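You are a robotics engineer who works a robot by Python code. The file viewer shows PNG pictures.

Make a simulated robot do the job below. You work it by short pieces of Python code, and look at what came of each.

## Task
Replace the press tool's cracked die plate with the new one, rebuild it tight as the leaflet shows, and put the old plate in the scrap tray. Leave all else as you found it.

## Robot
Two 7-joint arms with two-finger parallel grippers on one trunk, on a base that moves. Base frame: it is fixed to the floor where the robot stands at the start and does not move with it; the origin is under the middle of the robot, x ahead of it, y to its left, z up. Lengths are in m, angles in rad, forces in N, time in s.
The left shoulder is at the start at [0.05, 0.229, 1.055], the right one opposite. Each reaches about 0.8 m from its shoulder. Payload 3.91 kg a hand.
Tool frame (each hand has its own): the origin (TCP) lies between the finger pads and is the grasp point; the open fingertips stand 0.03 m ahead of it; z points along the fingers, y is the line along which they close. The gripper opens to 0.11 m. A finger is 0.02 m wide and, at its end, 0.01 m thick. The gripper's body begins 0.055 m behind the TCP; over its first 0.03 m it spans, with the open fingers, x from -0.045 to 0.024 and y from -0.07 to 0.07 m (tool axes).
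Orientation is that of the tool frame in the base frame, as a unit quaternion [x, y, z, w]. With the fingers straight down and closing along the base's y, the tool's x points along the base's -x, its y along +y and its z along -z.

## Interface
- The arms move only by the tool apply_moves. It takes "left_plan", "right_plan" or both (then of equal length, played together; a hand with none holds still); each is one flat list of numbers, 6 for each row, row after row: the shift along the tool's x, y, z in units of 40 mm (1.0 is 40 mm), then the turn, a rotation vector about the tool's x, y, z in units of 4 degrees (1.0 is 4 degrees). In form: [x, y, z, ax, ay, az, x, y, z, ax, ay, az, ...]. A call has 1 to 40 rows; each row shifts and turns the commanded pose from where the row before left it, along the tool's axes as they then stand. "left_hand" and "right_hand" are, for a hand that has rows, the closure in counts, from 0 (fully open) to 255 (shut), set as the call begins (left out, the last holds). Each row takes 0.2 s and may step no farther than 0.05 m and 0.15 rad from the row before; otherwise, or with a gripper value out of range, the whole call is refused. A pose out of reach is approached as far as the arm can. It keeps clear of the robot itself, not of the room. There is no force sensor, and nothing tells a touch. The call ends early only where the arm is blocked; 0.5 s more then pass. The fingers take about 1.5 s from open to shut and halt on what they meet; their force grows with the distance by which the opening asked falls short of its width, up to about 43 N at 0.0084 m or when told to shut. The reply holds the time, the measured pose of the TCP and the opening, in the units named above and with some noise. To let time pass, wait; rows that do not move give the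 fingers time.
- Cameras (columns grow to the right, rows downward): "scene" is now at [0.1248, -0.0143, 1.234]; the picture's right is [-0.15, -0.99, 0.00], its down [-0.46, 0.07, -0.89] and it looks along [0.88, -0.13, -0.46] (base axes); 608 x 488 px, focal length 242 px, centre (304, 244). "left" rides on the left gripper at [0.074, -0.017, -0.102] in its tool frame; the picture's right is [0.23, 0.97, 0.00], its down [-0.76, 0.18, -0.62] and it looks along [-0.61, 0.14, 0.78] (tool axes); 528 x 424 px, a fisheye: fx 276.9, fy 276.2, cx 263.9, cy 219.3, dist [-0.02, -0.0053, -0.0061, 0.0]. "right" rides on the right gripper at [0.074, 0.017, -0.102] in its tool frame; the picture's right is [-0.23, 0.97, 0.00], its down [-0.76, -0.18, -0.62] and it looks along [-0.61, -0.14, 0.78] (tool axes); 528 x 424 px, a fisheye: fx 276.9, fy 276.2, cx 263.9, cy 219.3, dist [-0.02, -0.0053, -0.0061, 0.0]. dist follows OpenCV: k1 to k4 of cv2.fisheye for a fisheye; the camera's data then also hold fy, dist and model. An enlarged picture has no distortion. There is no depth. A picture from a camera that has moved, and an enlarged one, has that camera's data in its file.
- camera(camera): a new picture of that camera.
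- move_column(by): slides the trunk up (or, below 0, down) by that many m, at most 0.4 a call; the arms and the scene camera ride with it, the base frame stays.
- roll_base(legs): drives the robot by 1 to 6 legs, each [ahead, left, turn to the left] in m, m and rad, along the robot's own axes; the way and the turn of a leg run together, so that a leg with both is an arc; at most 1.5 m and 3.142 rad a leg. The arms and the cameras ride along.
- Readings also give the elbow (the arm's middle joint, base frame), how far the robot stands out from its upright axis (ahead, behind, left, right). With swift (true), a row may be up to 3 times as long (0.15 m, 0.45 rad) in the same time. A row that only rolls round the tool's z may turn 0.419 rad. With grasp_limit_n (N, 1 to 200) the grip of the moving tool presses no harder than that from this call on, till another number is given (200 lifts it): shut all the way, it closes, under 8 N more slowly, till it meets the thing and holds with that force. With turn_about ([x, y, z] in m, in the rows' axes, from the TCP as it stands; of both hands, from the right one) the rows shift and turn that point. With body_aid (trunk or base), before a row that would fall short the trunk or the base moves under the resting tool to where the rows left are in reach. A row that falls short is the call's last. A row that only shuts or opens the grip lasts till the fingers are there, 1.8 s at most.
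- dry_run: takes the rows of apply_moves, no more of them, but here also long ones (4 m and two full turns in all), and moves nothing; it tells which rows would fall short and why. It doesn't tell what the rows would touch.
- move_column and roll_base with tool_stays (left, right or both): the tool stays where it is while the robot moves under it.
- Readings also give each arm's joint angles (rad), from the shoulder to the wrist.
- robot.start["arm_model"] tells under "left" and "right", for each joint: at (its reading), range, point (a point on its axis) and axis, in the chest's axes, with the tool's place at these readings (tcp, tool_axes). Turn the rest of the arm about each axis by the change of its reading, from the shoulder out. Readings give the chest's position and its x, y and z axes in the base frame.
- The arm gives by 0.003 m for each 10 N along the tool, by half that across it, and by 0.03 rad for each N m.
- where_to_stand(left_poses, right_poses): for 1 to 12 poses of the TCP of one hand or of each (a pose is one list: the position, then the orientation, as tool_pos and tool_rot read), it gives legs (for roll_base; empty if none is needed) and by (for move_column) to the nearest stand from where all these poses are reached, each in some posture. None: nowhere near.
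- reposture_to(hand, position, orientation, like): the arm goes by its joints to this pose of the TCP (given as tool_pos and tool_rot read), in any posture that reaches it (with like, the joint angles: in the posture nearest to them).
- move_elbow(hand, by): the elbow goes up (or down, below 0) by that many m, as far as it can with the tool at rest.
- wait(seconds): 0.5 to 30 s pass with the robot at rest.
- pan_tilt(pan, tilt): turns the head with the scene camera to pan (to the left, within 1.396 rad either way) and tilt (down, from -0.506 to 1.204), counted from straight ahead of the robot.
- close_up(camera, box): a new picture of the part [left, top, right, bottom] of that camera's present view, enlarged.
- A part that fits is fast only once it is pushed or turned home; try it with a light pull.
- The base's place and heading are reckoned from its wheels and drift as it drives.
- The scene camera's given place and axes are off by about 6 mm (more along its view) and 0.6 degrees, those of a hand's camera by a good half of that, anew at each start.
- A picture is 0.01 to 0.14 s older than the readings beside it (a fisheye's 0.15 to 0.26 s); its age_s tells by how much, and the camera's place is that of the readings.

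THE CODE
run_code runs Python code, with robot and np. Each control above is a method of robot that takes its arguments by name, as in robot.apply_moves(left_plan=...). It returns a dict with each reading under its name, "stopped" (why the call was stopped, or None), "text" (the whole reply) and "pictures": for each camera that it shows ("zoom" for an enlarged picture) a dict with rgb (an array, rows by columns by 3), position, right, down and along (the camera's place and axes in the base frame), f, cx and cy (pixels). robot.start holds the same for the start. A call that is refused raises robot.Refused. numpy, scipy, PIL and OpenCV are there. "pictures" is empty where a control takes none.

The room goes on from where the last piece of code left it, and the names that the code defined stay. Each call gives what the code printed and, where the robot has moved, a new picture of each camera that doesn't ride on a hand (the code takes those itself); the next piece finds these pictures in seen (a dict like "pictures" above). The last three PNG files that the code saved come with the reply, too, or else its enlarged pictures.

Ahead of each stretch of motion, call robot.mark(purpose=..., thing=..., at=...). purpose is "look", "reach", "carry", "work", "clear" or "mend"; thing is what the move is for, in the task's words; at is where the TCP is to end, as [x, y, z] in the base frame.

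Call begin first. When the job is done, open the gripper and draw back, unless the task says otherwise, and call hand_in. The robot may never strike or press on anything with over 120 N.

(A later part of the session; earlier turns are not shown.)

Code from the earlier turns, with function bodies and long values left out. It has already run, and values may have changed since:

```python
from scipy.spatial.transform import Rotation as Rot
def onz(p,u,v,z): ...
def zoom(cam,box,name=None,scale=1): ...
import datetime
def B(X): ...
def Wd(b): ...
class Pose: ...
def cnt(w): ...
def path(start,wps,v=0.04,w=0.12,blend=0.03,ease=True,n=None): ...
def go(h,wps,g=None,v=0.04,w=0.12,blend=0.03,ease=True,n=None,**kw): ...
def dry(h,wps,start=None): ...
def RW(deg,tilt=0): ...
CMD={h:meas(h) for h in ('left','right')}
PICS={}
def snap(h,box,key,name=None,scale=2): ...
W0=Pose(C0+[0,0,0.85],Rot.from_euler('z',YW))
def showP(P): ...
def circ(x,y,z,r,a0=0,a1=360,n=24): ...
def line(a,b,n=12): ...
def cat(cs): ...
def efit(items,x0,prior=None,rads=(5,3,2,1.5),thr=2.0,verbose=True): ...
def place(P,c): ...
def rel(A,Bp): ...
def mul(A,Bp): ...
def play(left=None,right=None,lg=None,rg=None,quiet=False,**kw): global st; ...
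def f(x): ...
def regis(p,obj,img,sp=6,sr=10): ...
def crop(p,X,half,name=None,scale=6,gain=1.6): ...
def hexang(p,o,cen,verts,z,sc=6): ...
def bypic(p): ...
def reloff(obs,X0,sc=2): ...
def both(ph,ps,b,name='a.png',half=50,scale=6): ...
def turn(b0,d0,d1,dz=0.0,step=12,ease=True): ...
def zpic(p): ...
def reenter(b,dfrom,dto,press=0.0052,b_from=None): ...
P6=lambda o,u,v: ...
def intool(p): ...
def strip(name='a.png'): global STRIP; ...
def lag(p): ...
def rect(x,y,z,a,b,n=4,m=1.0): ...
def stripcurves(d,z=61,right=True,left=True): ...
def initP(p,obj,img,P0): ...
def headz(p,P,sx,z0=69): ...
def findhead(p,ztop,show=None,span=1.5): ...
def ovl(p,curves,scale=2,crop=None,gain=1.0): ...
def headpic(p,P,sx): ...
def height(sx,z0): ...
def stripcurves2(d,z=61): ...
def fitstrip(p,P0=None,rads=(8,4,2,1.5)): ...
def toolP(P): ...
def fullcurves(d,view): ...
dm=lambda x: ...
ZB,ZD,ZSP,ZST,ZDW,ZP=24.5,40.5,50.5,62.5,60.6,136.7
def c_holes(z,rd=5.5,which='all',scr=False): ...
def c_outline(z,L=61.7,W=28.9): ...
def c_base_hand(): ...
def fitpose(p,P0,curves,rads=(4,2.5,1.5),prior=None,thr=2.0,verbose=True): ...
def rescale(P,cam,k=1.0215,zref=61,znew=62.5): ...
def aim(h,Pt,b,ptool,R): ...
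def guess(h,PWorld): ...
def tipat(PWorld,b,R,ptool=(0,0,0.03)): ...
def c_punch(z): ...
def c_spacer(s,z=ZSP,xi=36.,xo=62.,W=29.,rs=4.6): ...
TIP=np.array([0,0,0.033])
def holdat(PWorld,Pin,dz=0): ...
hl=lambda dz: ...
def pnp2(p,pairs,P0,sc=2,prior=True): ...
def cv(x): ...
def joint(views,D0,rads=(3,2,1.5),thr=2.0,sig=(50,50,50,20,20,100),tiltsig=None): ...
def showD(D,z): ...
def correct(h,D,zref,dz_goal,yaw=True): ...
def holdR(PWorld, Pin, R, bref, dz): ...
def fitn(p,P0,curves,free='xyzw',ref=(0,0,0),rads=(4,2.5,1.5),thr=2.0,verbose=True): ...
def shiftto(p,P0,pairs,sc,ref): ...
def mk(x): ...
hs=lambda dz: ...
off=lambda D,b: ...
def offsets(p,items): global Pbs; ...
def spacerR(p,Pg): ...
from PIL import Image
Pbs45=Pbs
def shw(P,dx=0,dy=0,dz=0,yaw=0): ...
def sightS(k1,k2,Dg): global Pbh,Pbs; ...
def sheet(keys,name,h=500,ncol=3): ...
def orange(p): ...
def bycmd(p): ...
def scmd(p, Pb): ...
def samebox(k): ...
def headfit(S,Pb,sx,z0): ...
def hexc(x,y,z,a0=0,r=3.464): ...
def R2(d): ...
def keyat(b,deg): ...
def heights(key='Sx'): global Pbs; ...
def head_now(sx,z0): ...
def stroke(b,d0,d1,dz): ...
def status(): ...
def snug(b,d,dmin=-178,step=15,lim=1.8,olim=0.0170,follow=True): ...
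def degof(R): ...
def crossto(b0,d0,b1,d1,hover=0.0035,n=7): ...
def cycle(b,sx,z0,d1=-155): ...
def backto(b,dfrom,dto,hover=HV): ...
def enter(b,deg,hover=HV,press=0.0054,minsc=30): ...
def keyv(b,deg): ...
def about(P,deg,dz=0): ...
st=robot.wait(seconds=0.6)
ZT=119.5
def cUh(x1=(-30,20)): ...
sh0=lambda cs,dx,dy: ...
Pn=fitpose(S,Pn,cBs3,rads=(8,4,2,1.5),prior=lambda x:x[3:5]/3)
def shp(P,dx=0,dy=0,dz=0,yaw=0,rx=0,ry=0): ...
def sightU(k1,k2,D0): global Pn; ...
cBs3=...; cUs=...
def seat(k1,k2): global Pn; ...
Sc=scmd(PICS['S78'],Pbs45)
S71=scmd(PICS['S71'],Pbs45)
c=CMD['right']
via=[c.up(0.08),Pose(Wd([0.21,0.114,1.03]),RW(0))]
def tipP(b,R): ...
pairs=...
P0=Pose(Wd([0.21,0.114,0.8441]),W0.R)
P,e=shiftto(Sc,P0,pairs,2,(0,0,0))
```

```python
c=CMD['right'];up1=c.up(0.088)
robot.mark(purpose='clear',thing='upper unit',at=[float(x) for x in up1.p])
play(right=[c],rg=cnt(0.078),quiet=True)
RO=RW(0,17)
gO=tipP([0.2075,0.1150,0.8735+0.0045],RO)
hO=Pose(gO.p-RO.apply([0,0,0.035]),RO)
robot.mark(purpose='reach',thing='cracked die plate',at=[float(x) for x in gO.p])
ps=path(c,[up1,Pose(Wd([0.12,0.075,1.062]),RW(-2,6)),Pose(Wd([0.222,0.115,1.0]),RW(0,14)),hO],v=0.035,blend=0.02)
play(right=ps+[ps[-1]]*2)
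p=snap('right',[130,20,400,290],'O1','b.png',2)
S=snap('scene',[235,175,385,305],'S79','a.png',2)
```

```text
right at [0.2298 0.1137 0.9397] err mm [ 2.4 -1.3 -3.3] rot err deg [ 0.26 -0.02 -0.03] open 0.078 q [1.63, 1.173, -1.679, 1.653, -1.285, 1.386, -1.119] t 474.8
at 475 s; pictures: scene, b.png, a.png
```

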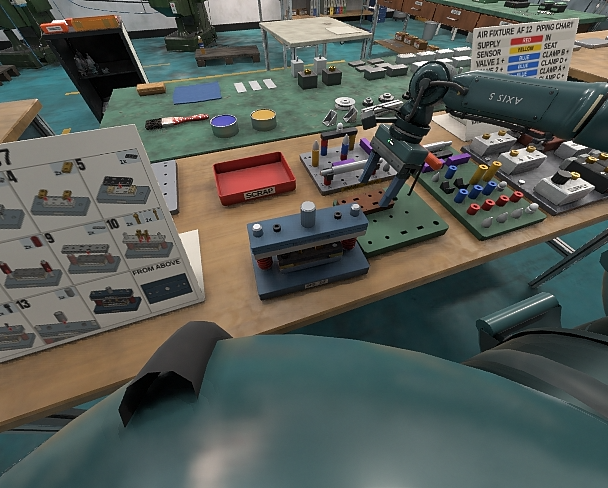

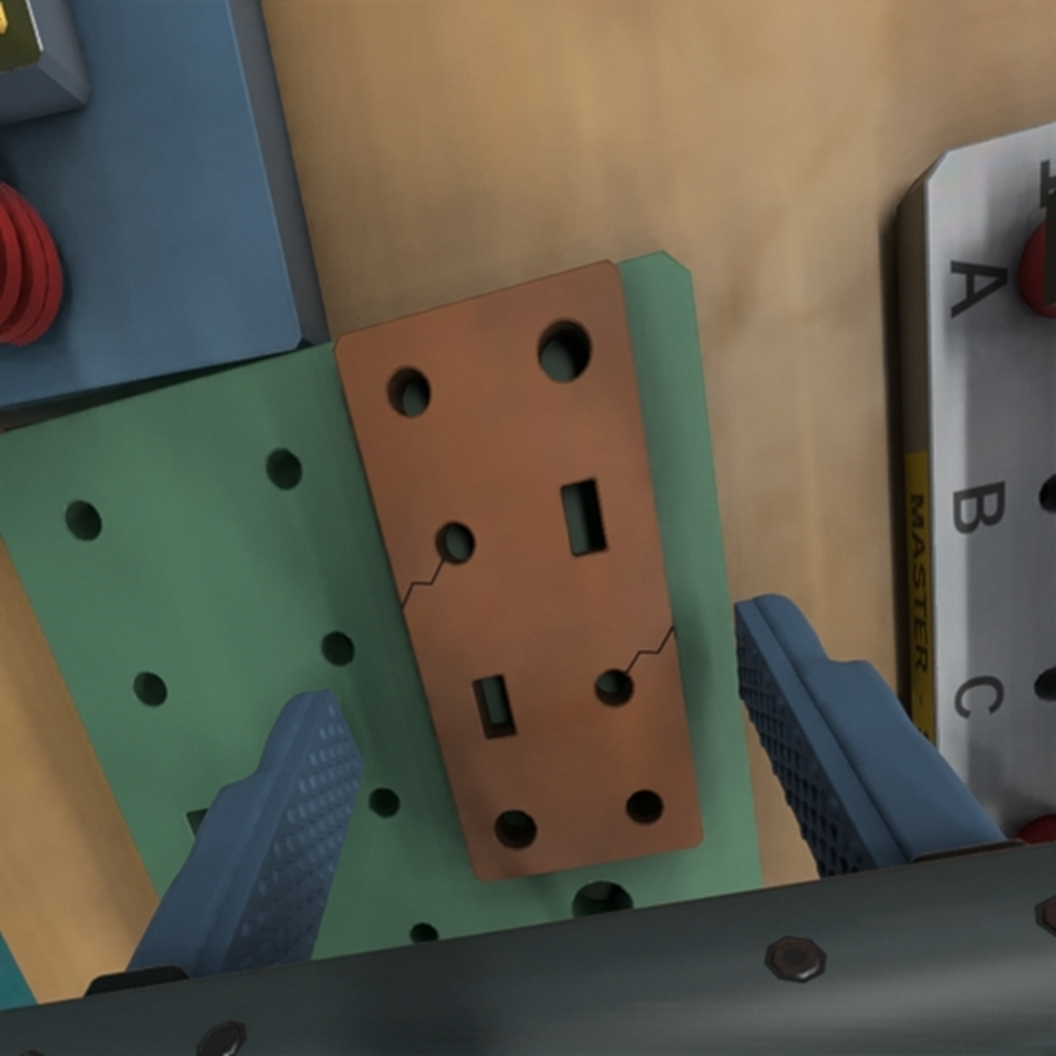

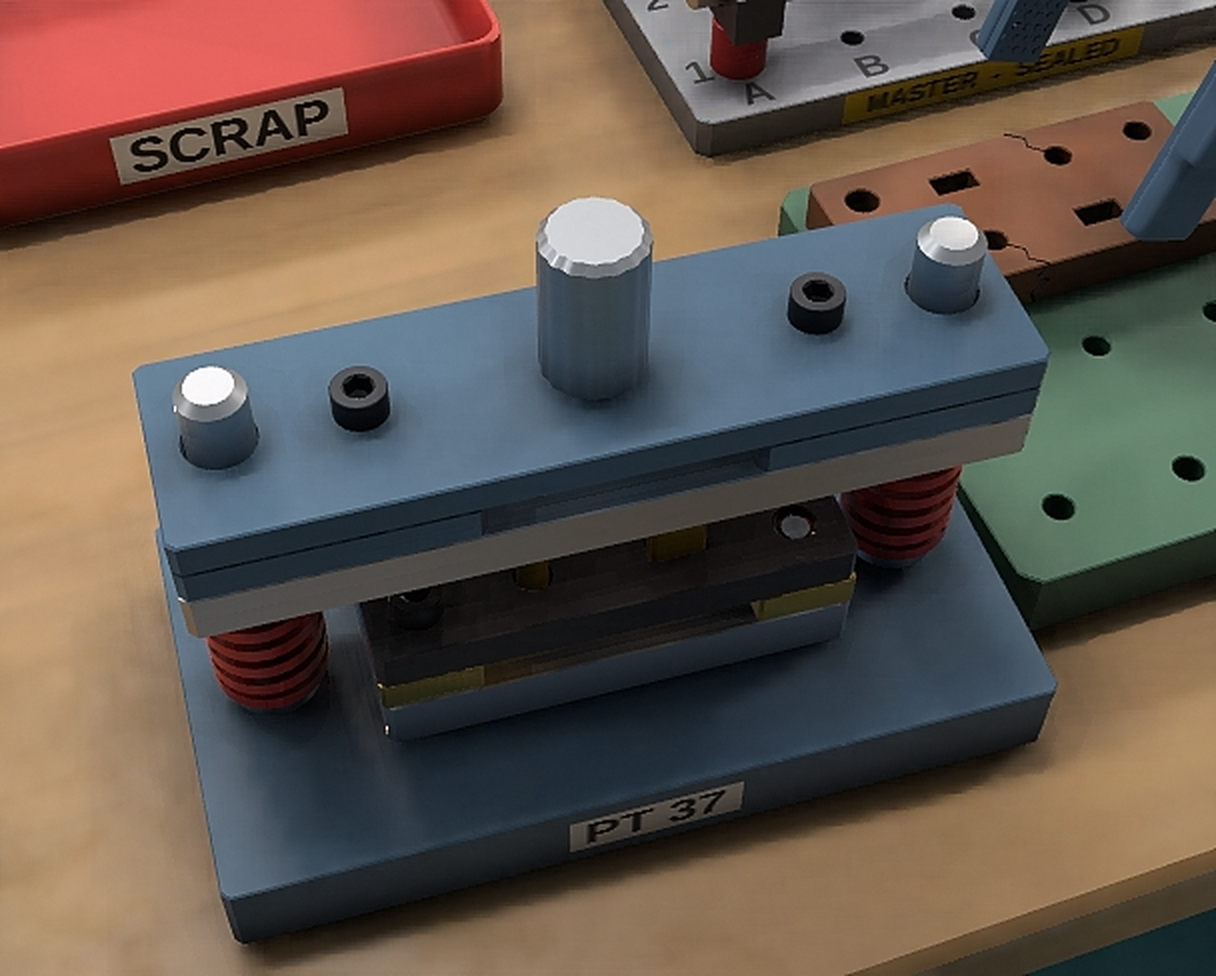

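```python
q=intool(PICS['O1'])
pairs=[((-49,16,ZD),(565,350)),((-49,-16,ZD),(409,392)),((-19,-14,ZD),(455,542)),((-18,14,ZD),(584,517)),((19,14,ZD),(614,687)),((18,-14,ZD),(495,706)),((49,-16,ZD),(515,829)),((49,16,ZD),(644,806))]
P,e=pnp2(q,pairs,guess('right',Pose(Wd([0.21,0.115,0.849]),W0.R)));print(e)
cO=c_holes(ZD,scr=True)+[line((-58,-28.9,ZD),(58,-28.9,ZD),24),line((-58,28.9,ZD),(58,28.9,ZD),24),line((-61.7,-25,ZD),(-61.7,25,ZD),10),line((61.7,-25,ZD),(61.7,25,ZD),10)]
PO1=fitpose(q,P,cO,prior=lambda x:x[3:5]/8);POw=mul(CMD['right'],PO1)
botc=Pose(np.array([0,0,ZB/1000]),Rot.identity());print('plate bottom centre',showP(mul(POw,botc)))
S=PICS['S79'];Pn=fitpose(S,Pn,cBs3,rads=(8,4,2,1.5),prior=lambda x:x[3:5]/3,verbose=False)
Pu=fitn(S,Pn,cUs,free='xzw',rads=(4,2,1.5));print('top plate',showD(rel(Pn,Pu),ZT),showP(Pn))
# original, from the first scene pictures
for k in ['S7']:
    S0_=PICS[k]
    try:
        cb=[line((-106,-59.9,ZB),(106,-59.9,ZB),40),line((-110,-56,ZB),(-110,0,ZB),12),line((110,-56,ZB),(110,-25,ZB),8),circ(-86.1,0,ZP,5.5),circ(86.1,0,ZP,5.5)]
        Pb=fitpose(S0_,Pbs45,cb,rads=(12,8,4,2,1.5),prior=lambda x:x[3:5]/3);Pu=fitn(S0_,Pb,cUs,free='xzw',rads=(4,2,1.5));print(k,S0_['st']['time'],showD(rel(Pb,Pu),ZT),showP(Pb))
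    except Exception as ex: print(ex)
```

```text
0.8
edges 188 of 188 median px 0.44
plate bottom centre [208.04 116.55 873.28] zyx [-0.05 -0.55  0.96]
edges 82 of 84 median px 0.3
top plate offset at z119.5: [ 0.03  0.   -0.53] rot xyz deg [0.   0.   0.04] [ 30.63  18.22 850.51] zyx [-3.72 -0.11 -0.46]
edges 108 of 108 median px 0.08
edges 82 of 84 median px 0.37
S7 61.0 offset at z119.5: [ 0.37  0.   -0.08] rot xyz deg [-0.   -0.    0.12] [  0.48   1.44 850.52] zyx [ 0.04 -0.11 -0.41]
at 475 s; pictures: none, as the robot has not moved
```

```python
gO=tipP([0.2062,0.1165,0.8733+0.0058],RO)
go('right',[gO],v=0.016)
play(right=[CMD['right']],rg=255)
p=snap('right',[130,20,400,290],'O2');q=intool(p)
cO2=c_holes(ZD,scr=True)+[line((-58,-28.9,ZD),(-15,-28.9,ZD),12),line((-58,28.9,ZD),(-15,28.9,ZD),12),line((-61.7,-25,ZD),(-61.7,25,ZD),10)]
PinO=fitpose(q,guess('right',POw),cO2,rads=(10,6,3,2,1.5),prior=lambda x:x[3:5]/8)
print('plate bottom centre',showP(mul(mul(CMD['right'],PinO),botc)))
Image.fromarray(ovl(q,[place(PinO,cat(cO2))])).save('b.png')
RT=RW(-25,17)
def plateat(b,R): return Pose(Wd(b)-R.apply(mul(PinO,botc).p),R)
wps=[CMD['right'].up(0.03),plateat([0.185,0.120,0.955],RO),plateat([0.06,0.17,0.955],RW(-12,17)),plateat([0.0,0.30,0.915],RT),plateat([-0.003,0.322,0.90],RT),plateat([-0.003,0.322,0.850],RT)]
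print(dry('right',wps))
```

```text
right at [0.217  0.1168 0.9092] err mm [ 1.2  0.3 -1.5] rot err deg [ 0.26 -0.02 -0.03] open 0.078 q [1.567, 1.143, -1.695, 1.653, -1.316, 1.309, -1.107] t 476.1
right at [0.217  0.1166 0.909 ] err mm [ 1.2  0.1 -1.7] rot err deg [ 0.38 -0.05 -0.12] open 0.0577 q [1.567, 1.141, -1.695, 1.649, -1.314, 1.309, -1.108] t 477.2
edges 134 of 154 median px 0.54
plate bottom centre [208.17 116.63 872.62] zyx [ 0.1  -0.69  0.83]
every row is in reach
at 477 s; pictures: scene, b.png
```

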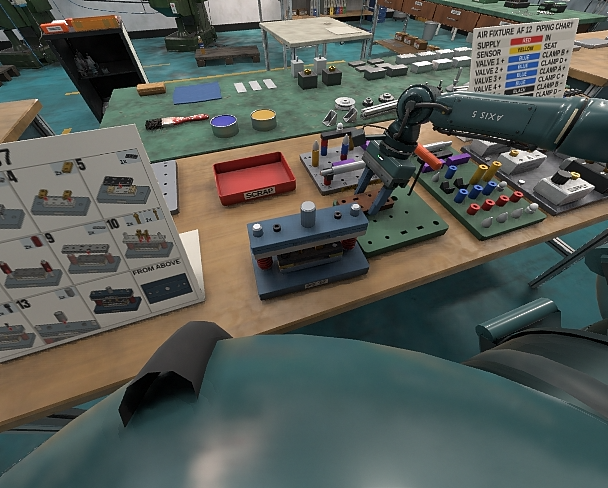

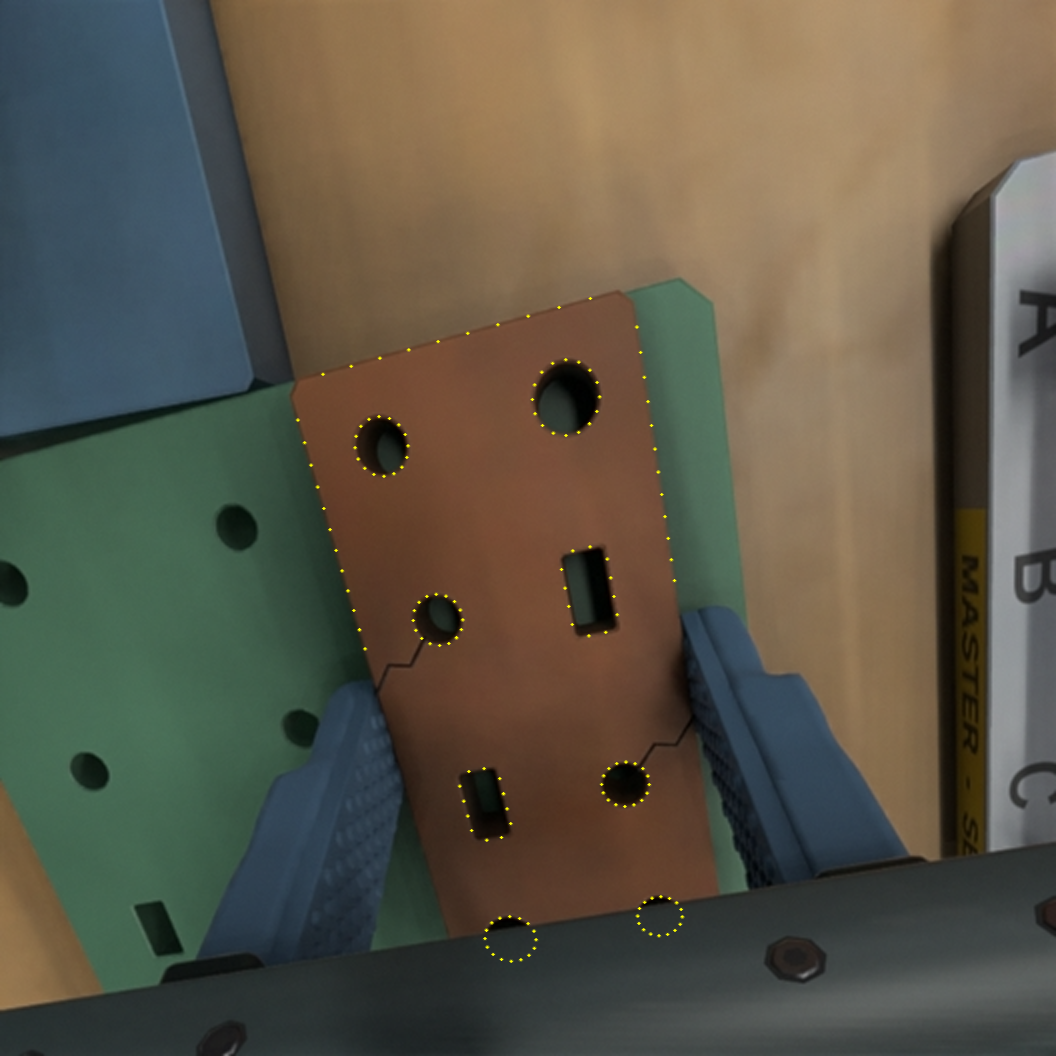

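```python
robot.mark(purpose='carry',thing='cracked die plate to the scrap tray',at=[float(x) for x in wps[-1].p])
c=CMD['right']
ps=path(c,[c.up(0.018)],v=0.009,ease=False)
ps+=path(ps[-1],[plateat([0.195,0.120,0.955],RO),plateat([0.055,0.17,0.955],RW(-12,17)),plateat([0.0,0.30,0.922],RT),plateat([-0.003,0.322,0.903],RT)],v=0.028,blend=0.03)
play(right=ps+[ps[-1]]*2)
p=snap('right',[60,0,470,330],'O3','b.png',2)
S=snap('scene',[205,130,325,226],'S80','a.png',2)
```

```text
right at [0.0058 0.3177 0.9361] err mm [ 1.9 -1.  -4.9] rot err deg [ 0.34 -0.21 -0.03] open 0.0577 q [1.566, 0.14, -1.644, 0.525, -1.302, 1.318, -0.775] t 482.3
at 482 s; pictures: scene, b.png, a.png
```

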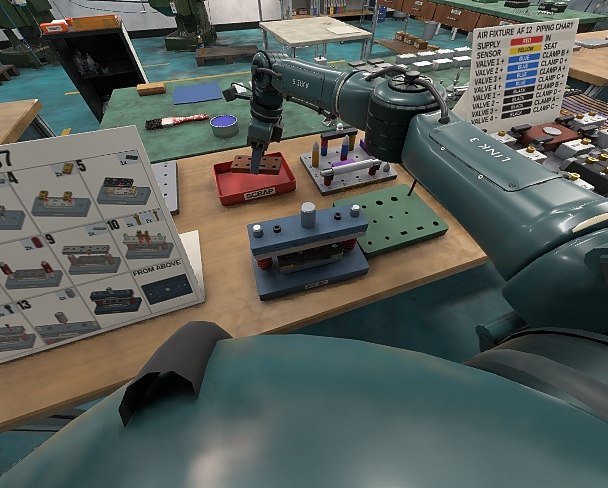

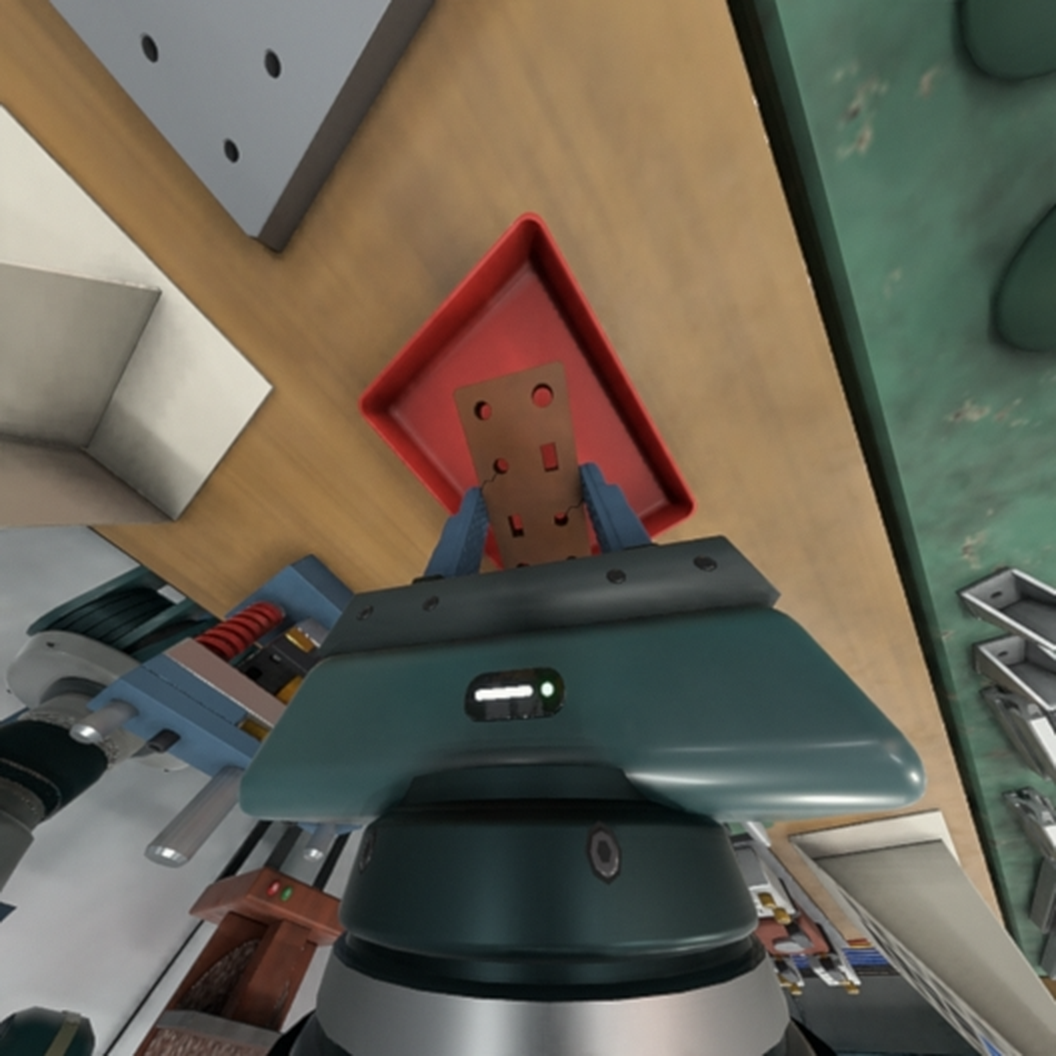

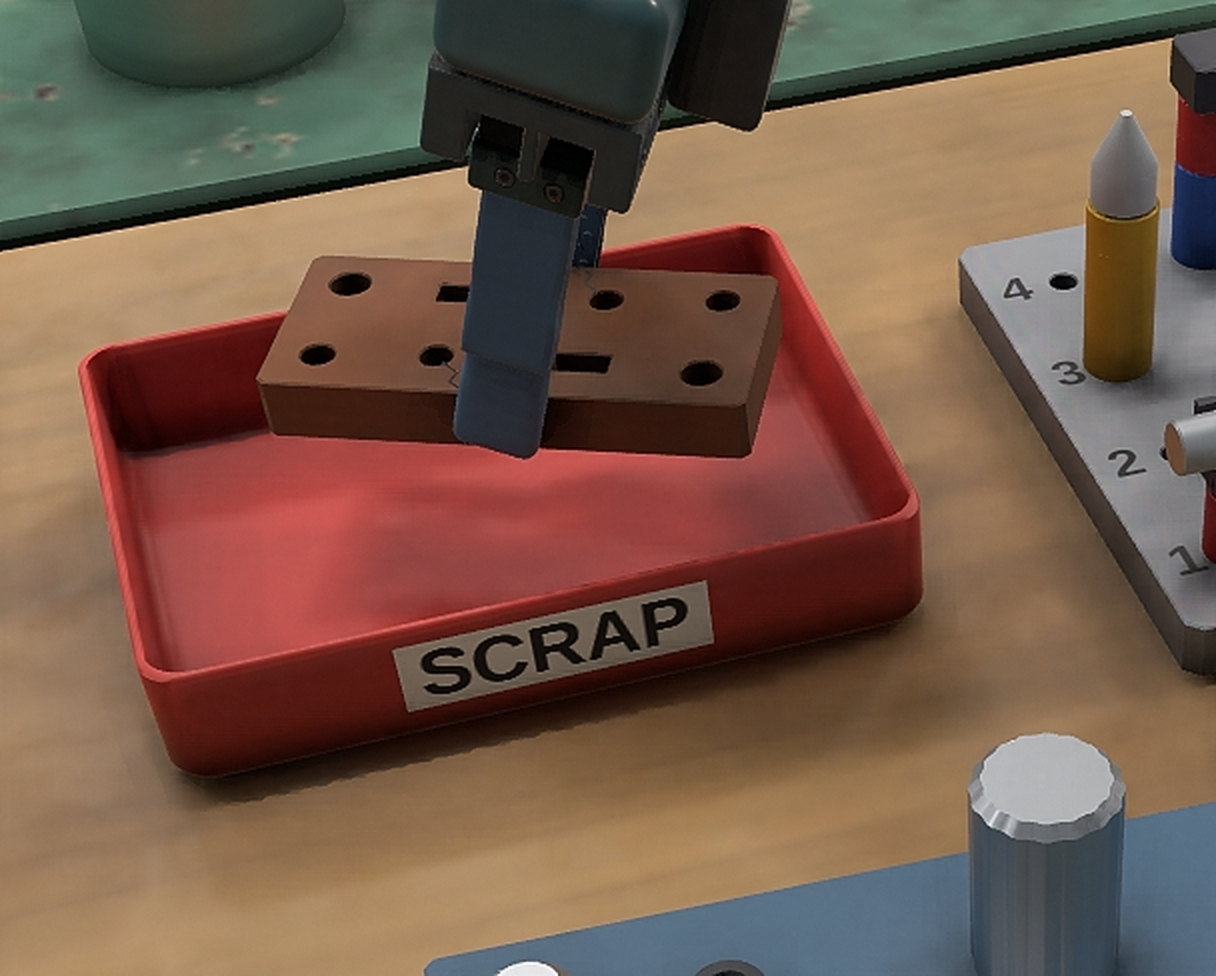

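```python
Hc=bycmd(PICS['O3'])
for z in (0.880,0.884,0.888):
    X=[B(onz(Hc,u/2,v/2,z))[:2] for u,v in [(358,405),(528,210),(698,508)]];print(z,X,np.linalg.norm(X[0]-X[1]),np.linalg.norm(X[2]-X[1]))
Pp=mul(CMD['right'],PinO);print('plate corners',[B(Pp.p+Pp.R.apply([a*0.062,b*0.029,ZB/1000])) for a in(-1,1) for b in (-1,1)])
Sc=scmd(PICS['S80'],Pbs45)
pairs=[((-49,16,ZD),(349,283)),((-49,-16,ZD),(317,354)),((-19,-14,ZD),(437,355)),((19,14,ZD),(606,299)),((49,16,ZD),(722,300)),((49,-16,ZD),(701,372)),((61,-28,ZB),(748,456)),((-61,-28,ZB),(272,433))]
P,e=pnp2(Sc,pairs,Pp.up(-0.006));print(e,'scene: plate corners',[B(P.p+P.R.apply([a*0.062,b*0.029,ZB/1000])) for a in(-1,1) for b in (-1,1)])
print('scene: rim',[B(onz(Sc,u/2,v/2,0.880))[:2] for u,v in [(152,678),(85,355),(765,226),(918,505)]])
```

```text
0.88 [array([-0.1173,  0.2564]), array([-0.1175,  0.404 ]), array([0.0844, 0.4055])] 0.14759136780914206 0.20193934973797054
0.884 [array([-0.1153,  0.2584]), array([-0.1155,  0.4027]), array([0.082 , 0.4042])] 0.14430963411578895 0.19744917407332124
0.888 [array([-0.1133,  0.2605]), array([-0.1135,  0.4015]), array([0.0795, 0.403 ])] 0.14102790042243576 0.19295899840867187
plate corners [array([-0.0714,  0.3218,  0.9018]), array([-0.047 ,  0.3744,  0.9027]), array([0.041 , 0.2696, 0.9033]), array([0.0654, 0.3222, 0.9042])]
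1.8 scene: plate corners [array([-0.0677,  0.316 ,  0.8966]), array([-0.0433,  0.3686,  0.8971]), array([0.0448, 0.2639, 0.8971]), array([0.0692, 0.3166, 0.8976])]
scene: rim [array([-0.1094,  0.2528]), array([-0.1092,  0.3965]), array([0.085 , 0.3953]), array([0.0853, 0.2543])]
at 482 s; pictures: none, as the robot has not moved
```

```python
c=CMD['right']
ps=path(c,[shw(c,-2,1.5,-10),shw(c,-2,1.5,-50)],v=0.009,blend=0.003)
play(right=ps+[ps[-1]])
S=snap('scene',[205,130,325,226],'S81','a.png',2)
p=snap('right',[130,20,400,290],'O4','b.png',2)
Sc=scmd(S,Pbs45)
Pq=fitn(Sc,Pose(P.p+W0.R.apply([-0.002,0.0015,-0.049]),P.R),[circ(-49,16,ZD,5.5,n=16),circ(-49,-16,ZD,4.6,n=16),circ(49,16,ZD,4.6,n=16),circ(49,-16,ZD,5.5,n=16),circ(19,14,ZD,4.6,n=16)],free='xz',rads=(8,5,3,2))
print(B(mul(Pq,botc).p))
```

```text
right at [0.003  0.3182 0.8879] err mm [ 1.1 -1.9 -3.1] rot err deg [ 0.3  -0.05 -0.03] open 0.0577 q [1.484, 0.098, -1.648, 0.445, -1.312, 1.253, -0.827] t 484.0
edges 80 of 80 median px 0.47
[-0.0017  0.318   0.849 ]
at 484 s; pictures: scene, a.png, b.png
```

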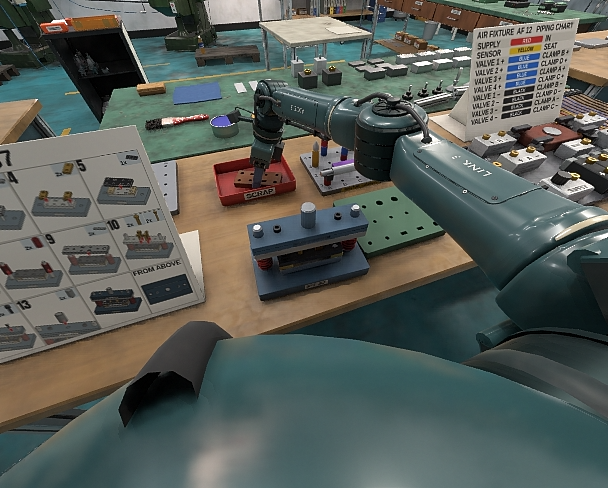

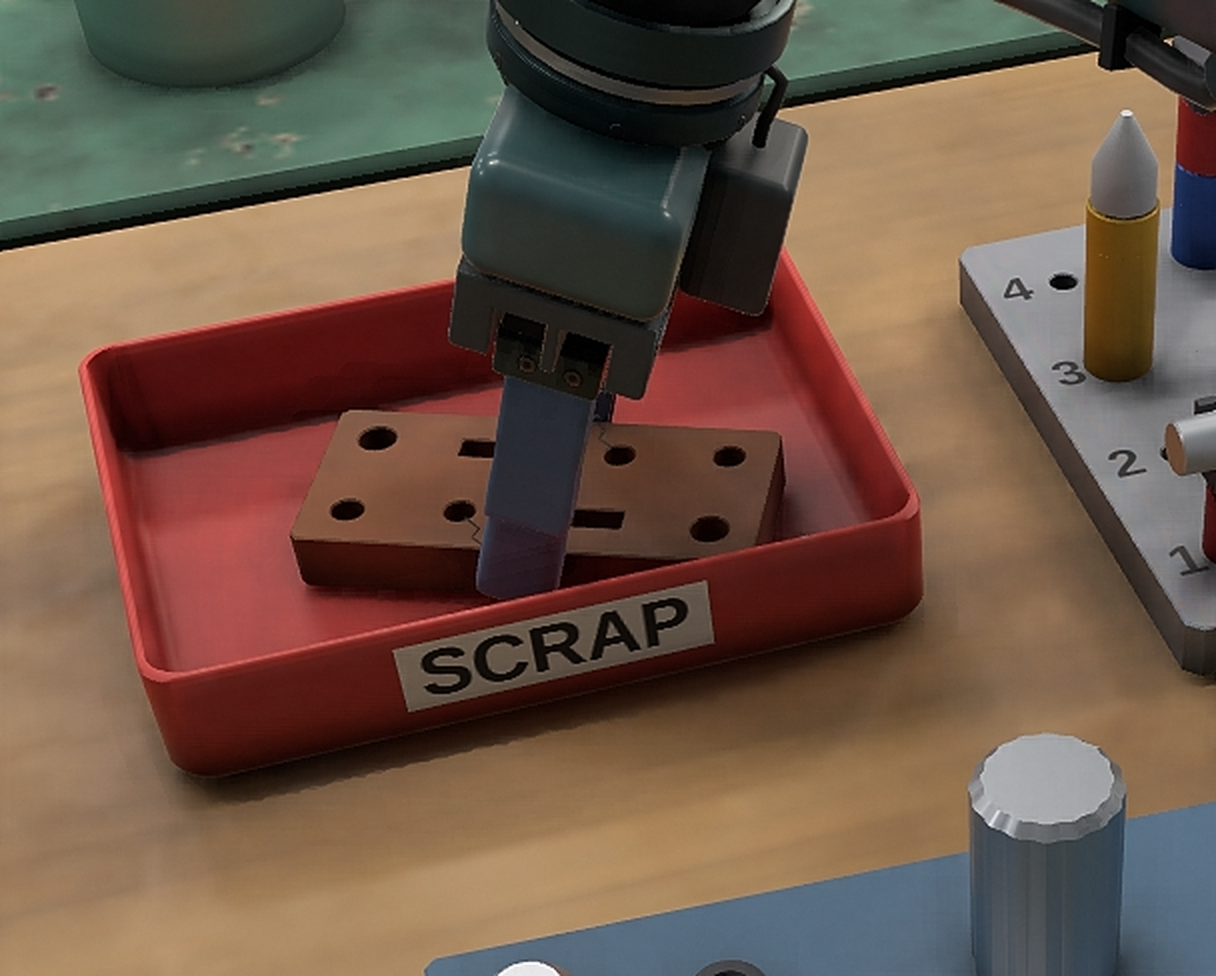

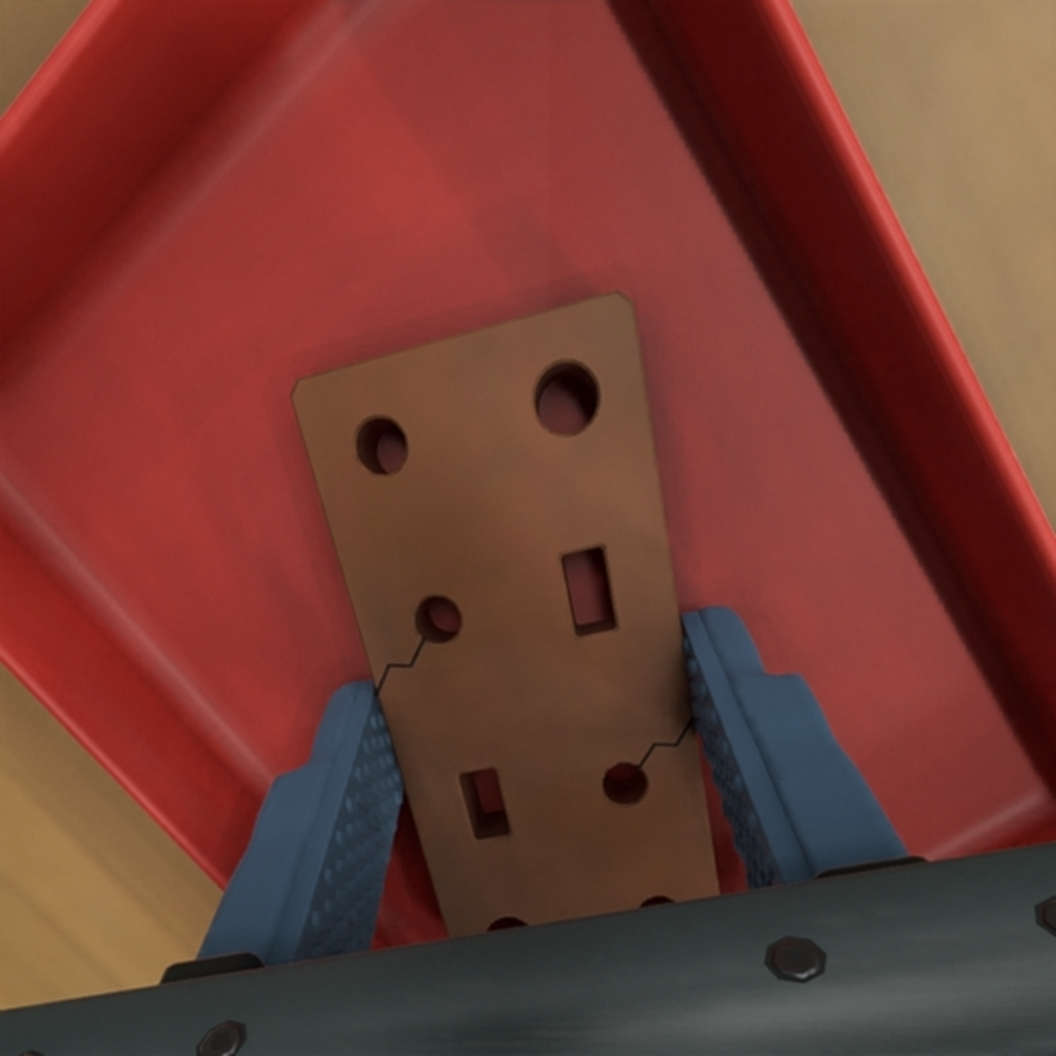

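```python
c=CMD['right']
play(right=[shw(c,0,0,-2)])
c=CMD['right']
endp=Pose(Wd([0.20,0.10,1.14]),RW(-10,8))
robot.mark(purpose='clear',thing='cracked die plate in the scrap tray',at=[float(x) for x in endp.p])
play(right=[c],rg=cnt(0.074),quiet=True);print(st['right_opening'])
up1=Pose(c.p-c.R.apply([0,0,0.06]),c.R)
ps=path(c,[up1,Pose(Wd([0.05,0.24,1.04]),RW(-20,14)),endp],v=0.035,blend=0.03)
play(right=ps[:3],quiet=True)
play(right=ps[3:]+[ps[-1]],rg=0)
S=snap('scene',[195,125,465,325],'S82','a.png',2)
S=snap('scene',[238,190,378,312],'S83','b.png',2)
p=snap('right',[60,0,470,330],'E1','c.png',2)
```

```text
right at [0.0029 0.3183 0.8879] err mm [ 1.  -1.9 -1.1] rot err deg [ 0.3  -0.05 -0.03] open 0.0577 q [1.482, 0.094, -1.646, 0.436, -1.311, 1.253, -0.833] t 484.4
0.0739
right at [0.2002 0.0976 1.1369] err mm [ 0.2 -2.4 -3.1] rot err deg [-0.09 -0.09 -0.32] open 0.11 q [2.019, 1.023, -1.564, 1.63, -1.21, 1.838, -0.703] t 489.3
at 489 s; pictures: scene, a.png, b.png, c.png
```

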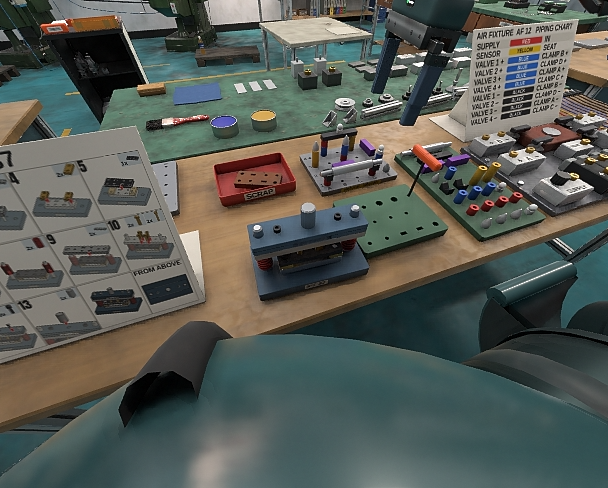

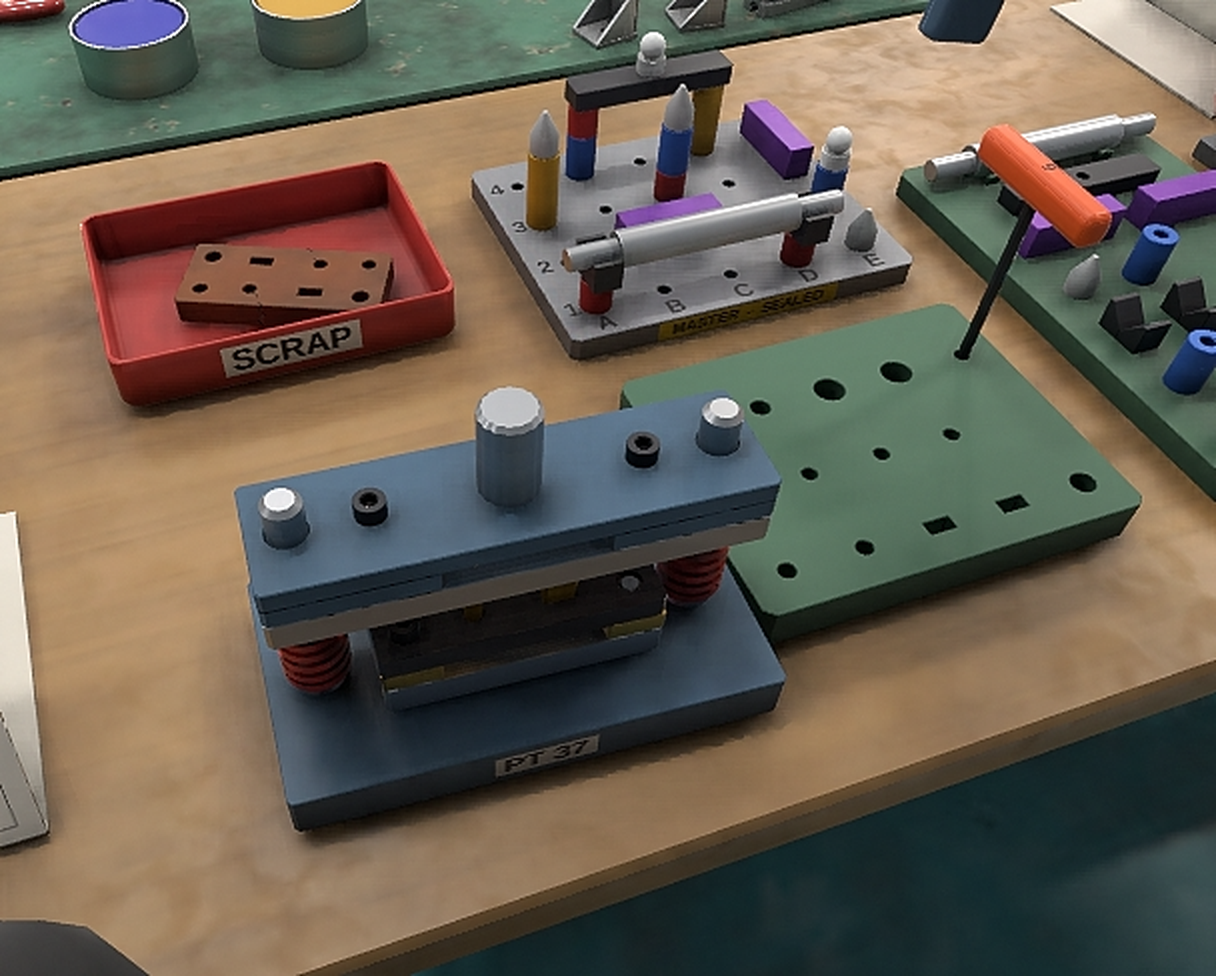

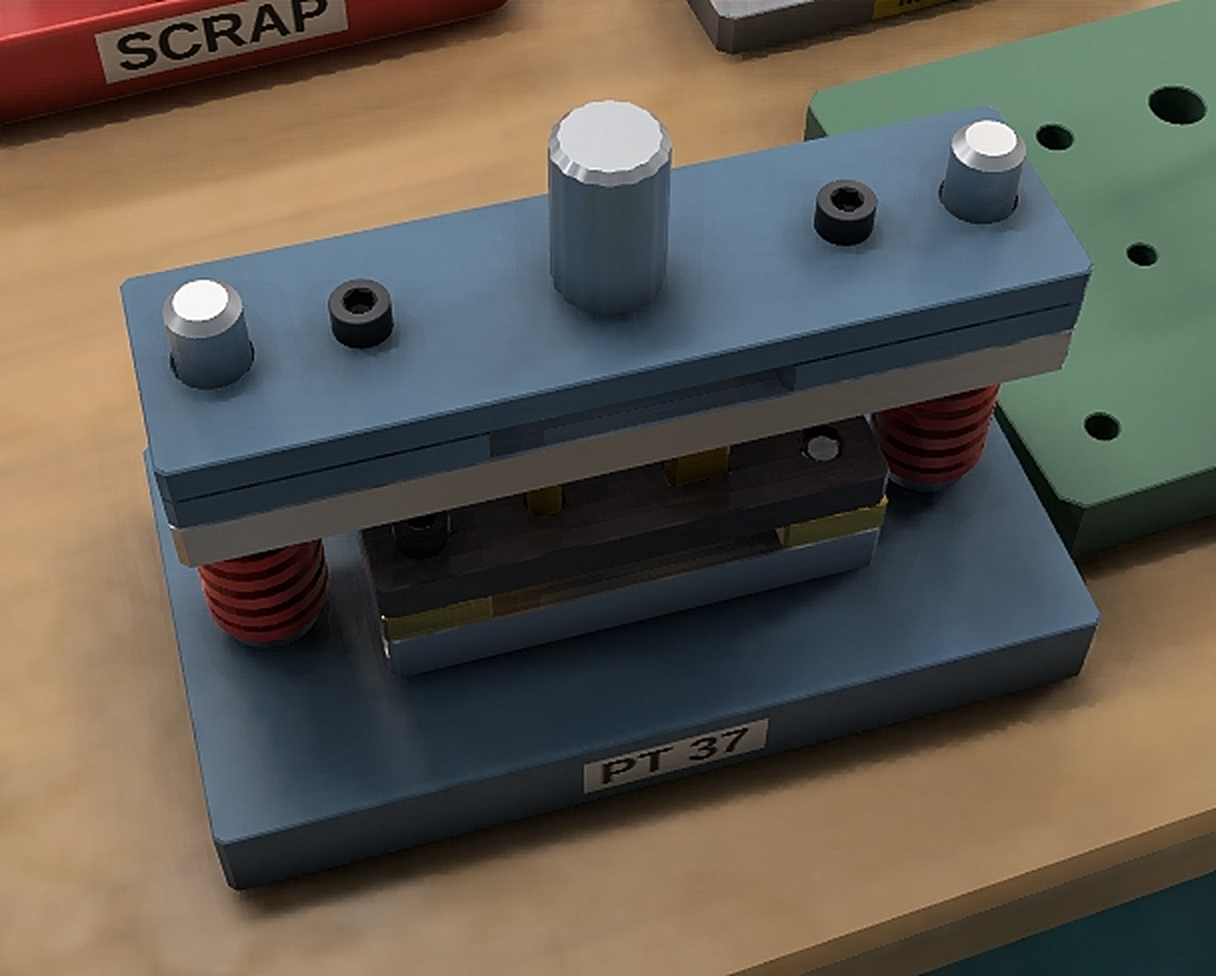

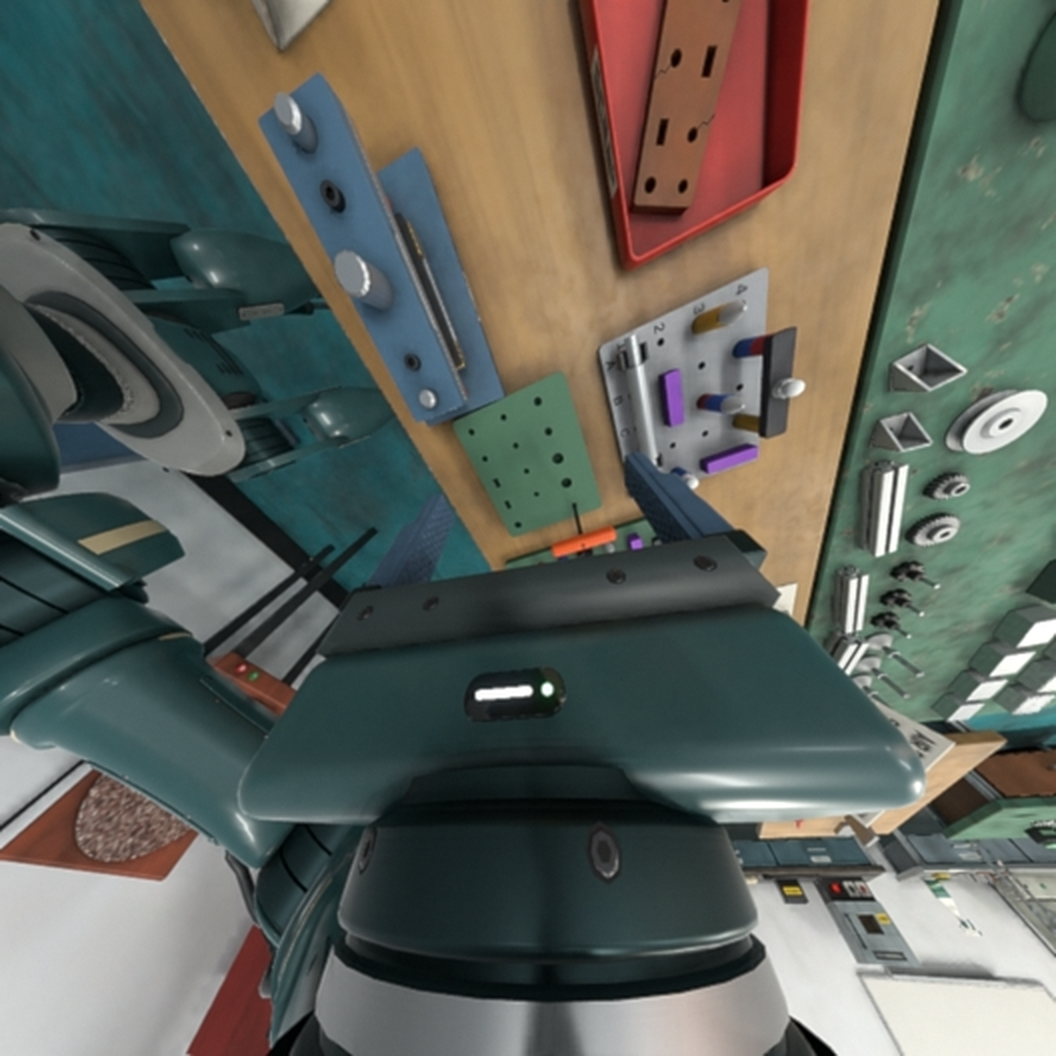

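```python
S=PICS['S83'];Pn=fitpose(S,Pn,cBs3,rads=(8,4,2,1.5),prior=lambda x:x[3:5]/3,verbose=False)
Dm=rel(Pbs45,Pn);print('press from its first place',np.round(Dm.p*1000,1),np.round(np.degrees(Dm.R.as_euler('zyx')),2))
Pu=fitn(S,Pn,cUs,free='xzw',rads=(4,2,1.5));print('top plate',showD(rel(Pn,Pu),ZT))
for sx in (-1,1):
    c_=lambda x:place(Pu,cat([circ(sx*54.2+x[1],0,x[0],6.5,0,180,24),circ(sx*54.2+x[1],0,x[0]-8,6.5,200,330,20)]))
    print('top screw head',sx,np.round(efit([(S,c_)],[127.5,0],rads=(3,2,1.5),thr=1,verbose=False),2))
p=zoom('scene',[0,120,210,370],'a.png',2.2)
Image.fromarray(np.hstack([ovl(PICS['S7'],[],1.5),ovl(S,[],1.5)])).save('b.png')
sheet(['K1','S82'],'c.png',h=600,ncol=2)
print(st['left_opening'],st['right_opening'],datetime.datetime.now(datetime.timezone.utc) if hasattr(datetime,'datetime') else '')
```

```text
press from its first place [30.2 16.8  0.2] [-3.74  0.02 -0.04]
edges 83 of 84 median px 0.31
top plate offset at z119.5: [-0.01  0.   -0.53] rot xyz deg [-0.   -0.    0.04]
top screw head -1 [127.53  -0.14]
top screw head 1 [127.43  -0.34]
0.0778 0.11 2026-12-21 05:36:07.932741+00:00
at 489 s; pictures: a.png, b.png, c.png
```

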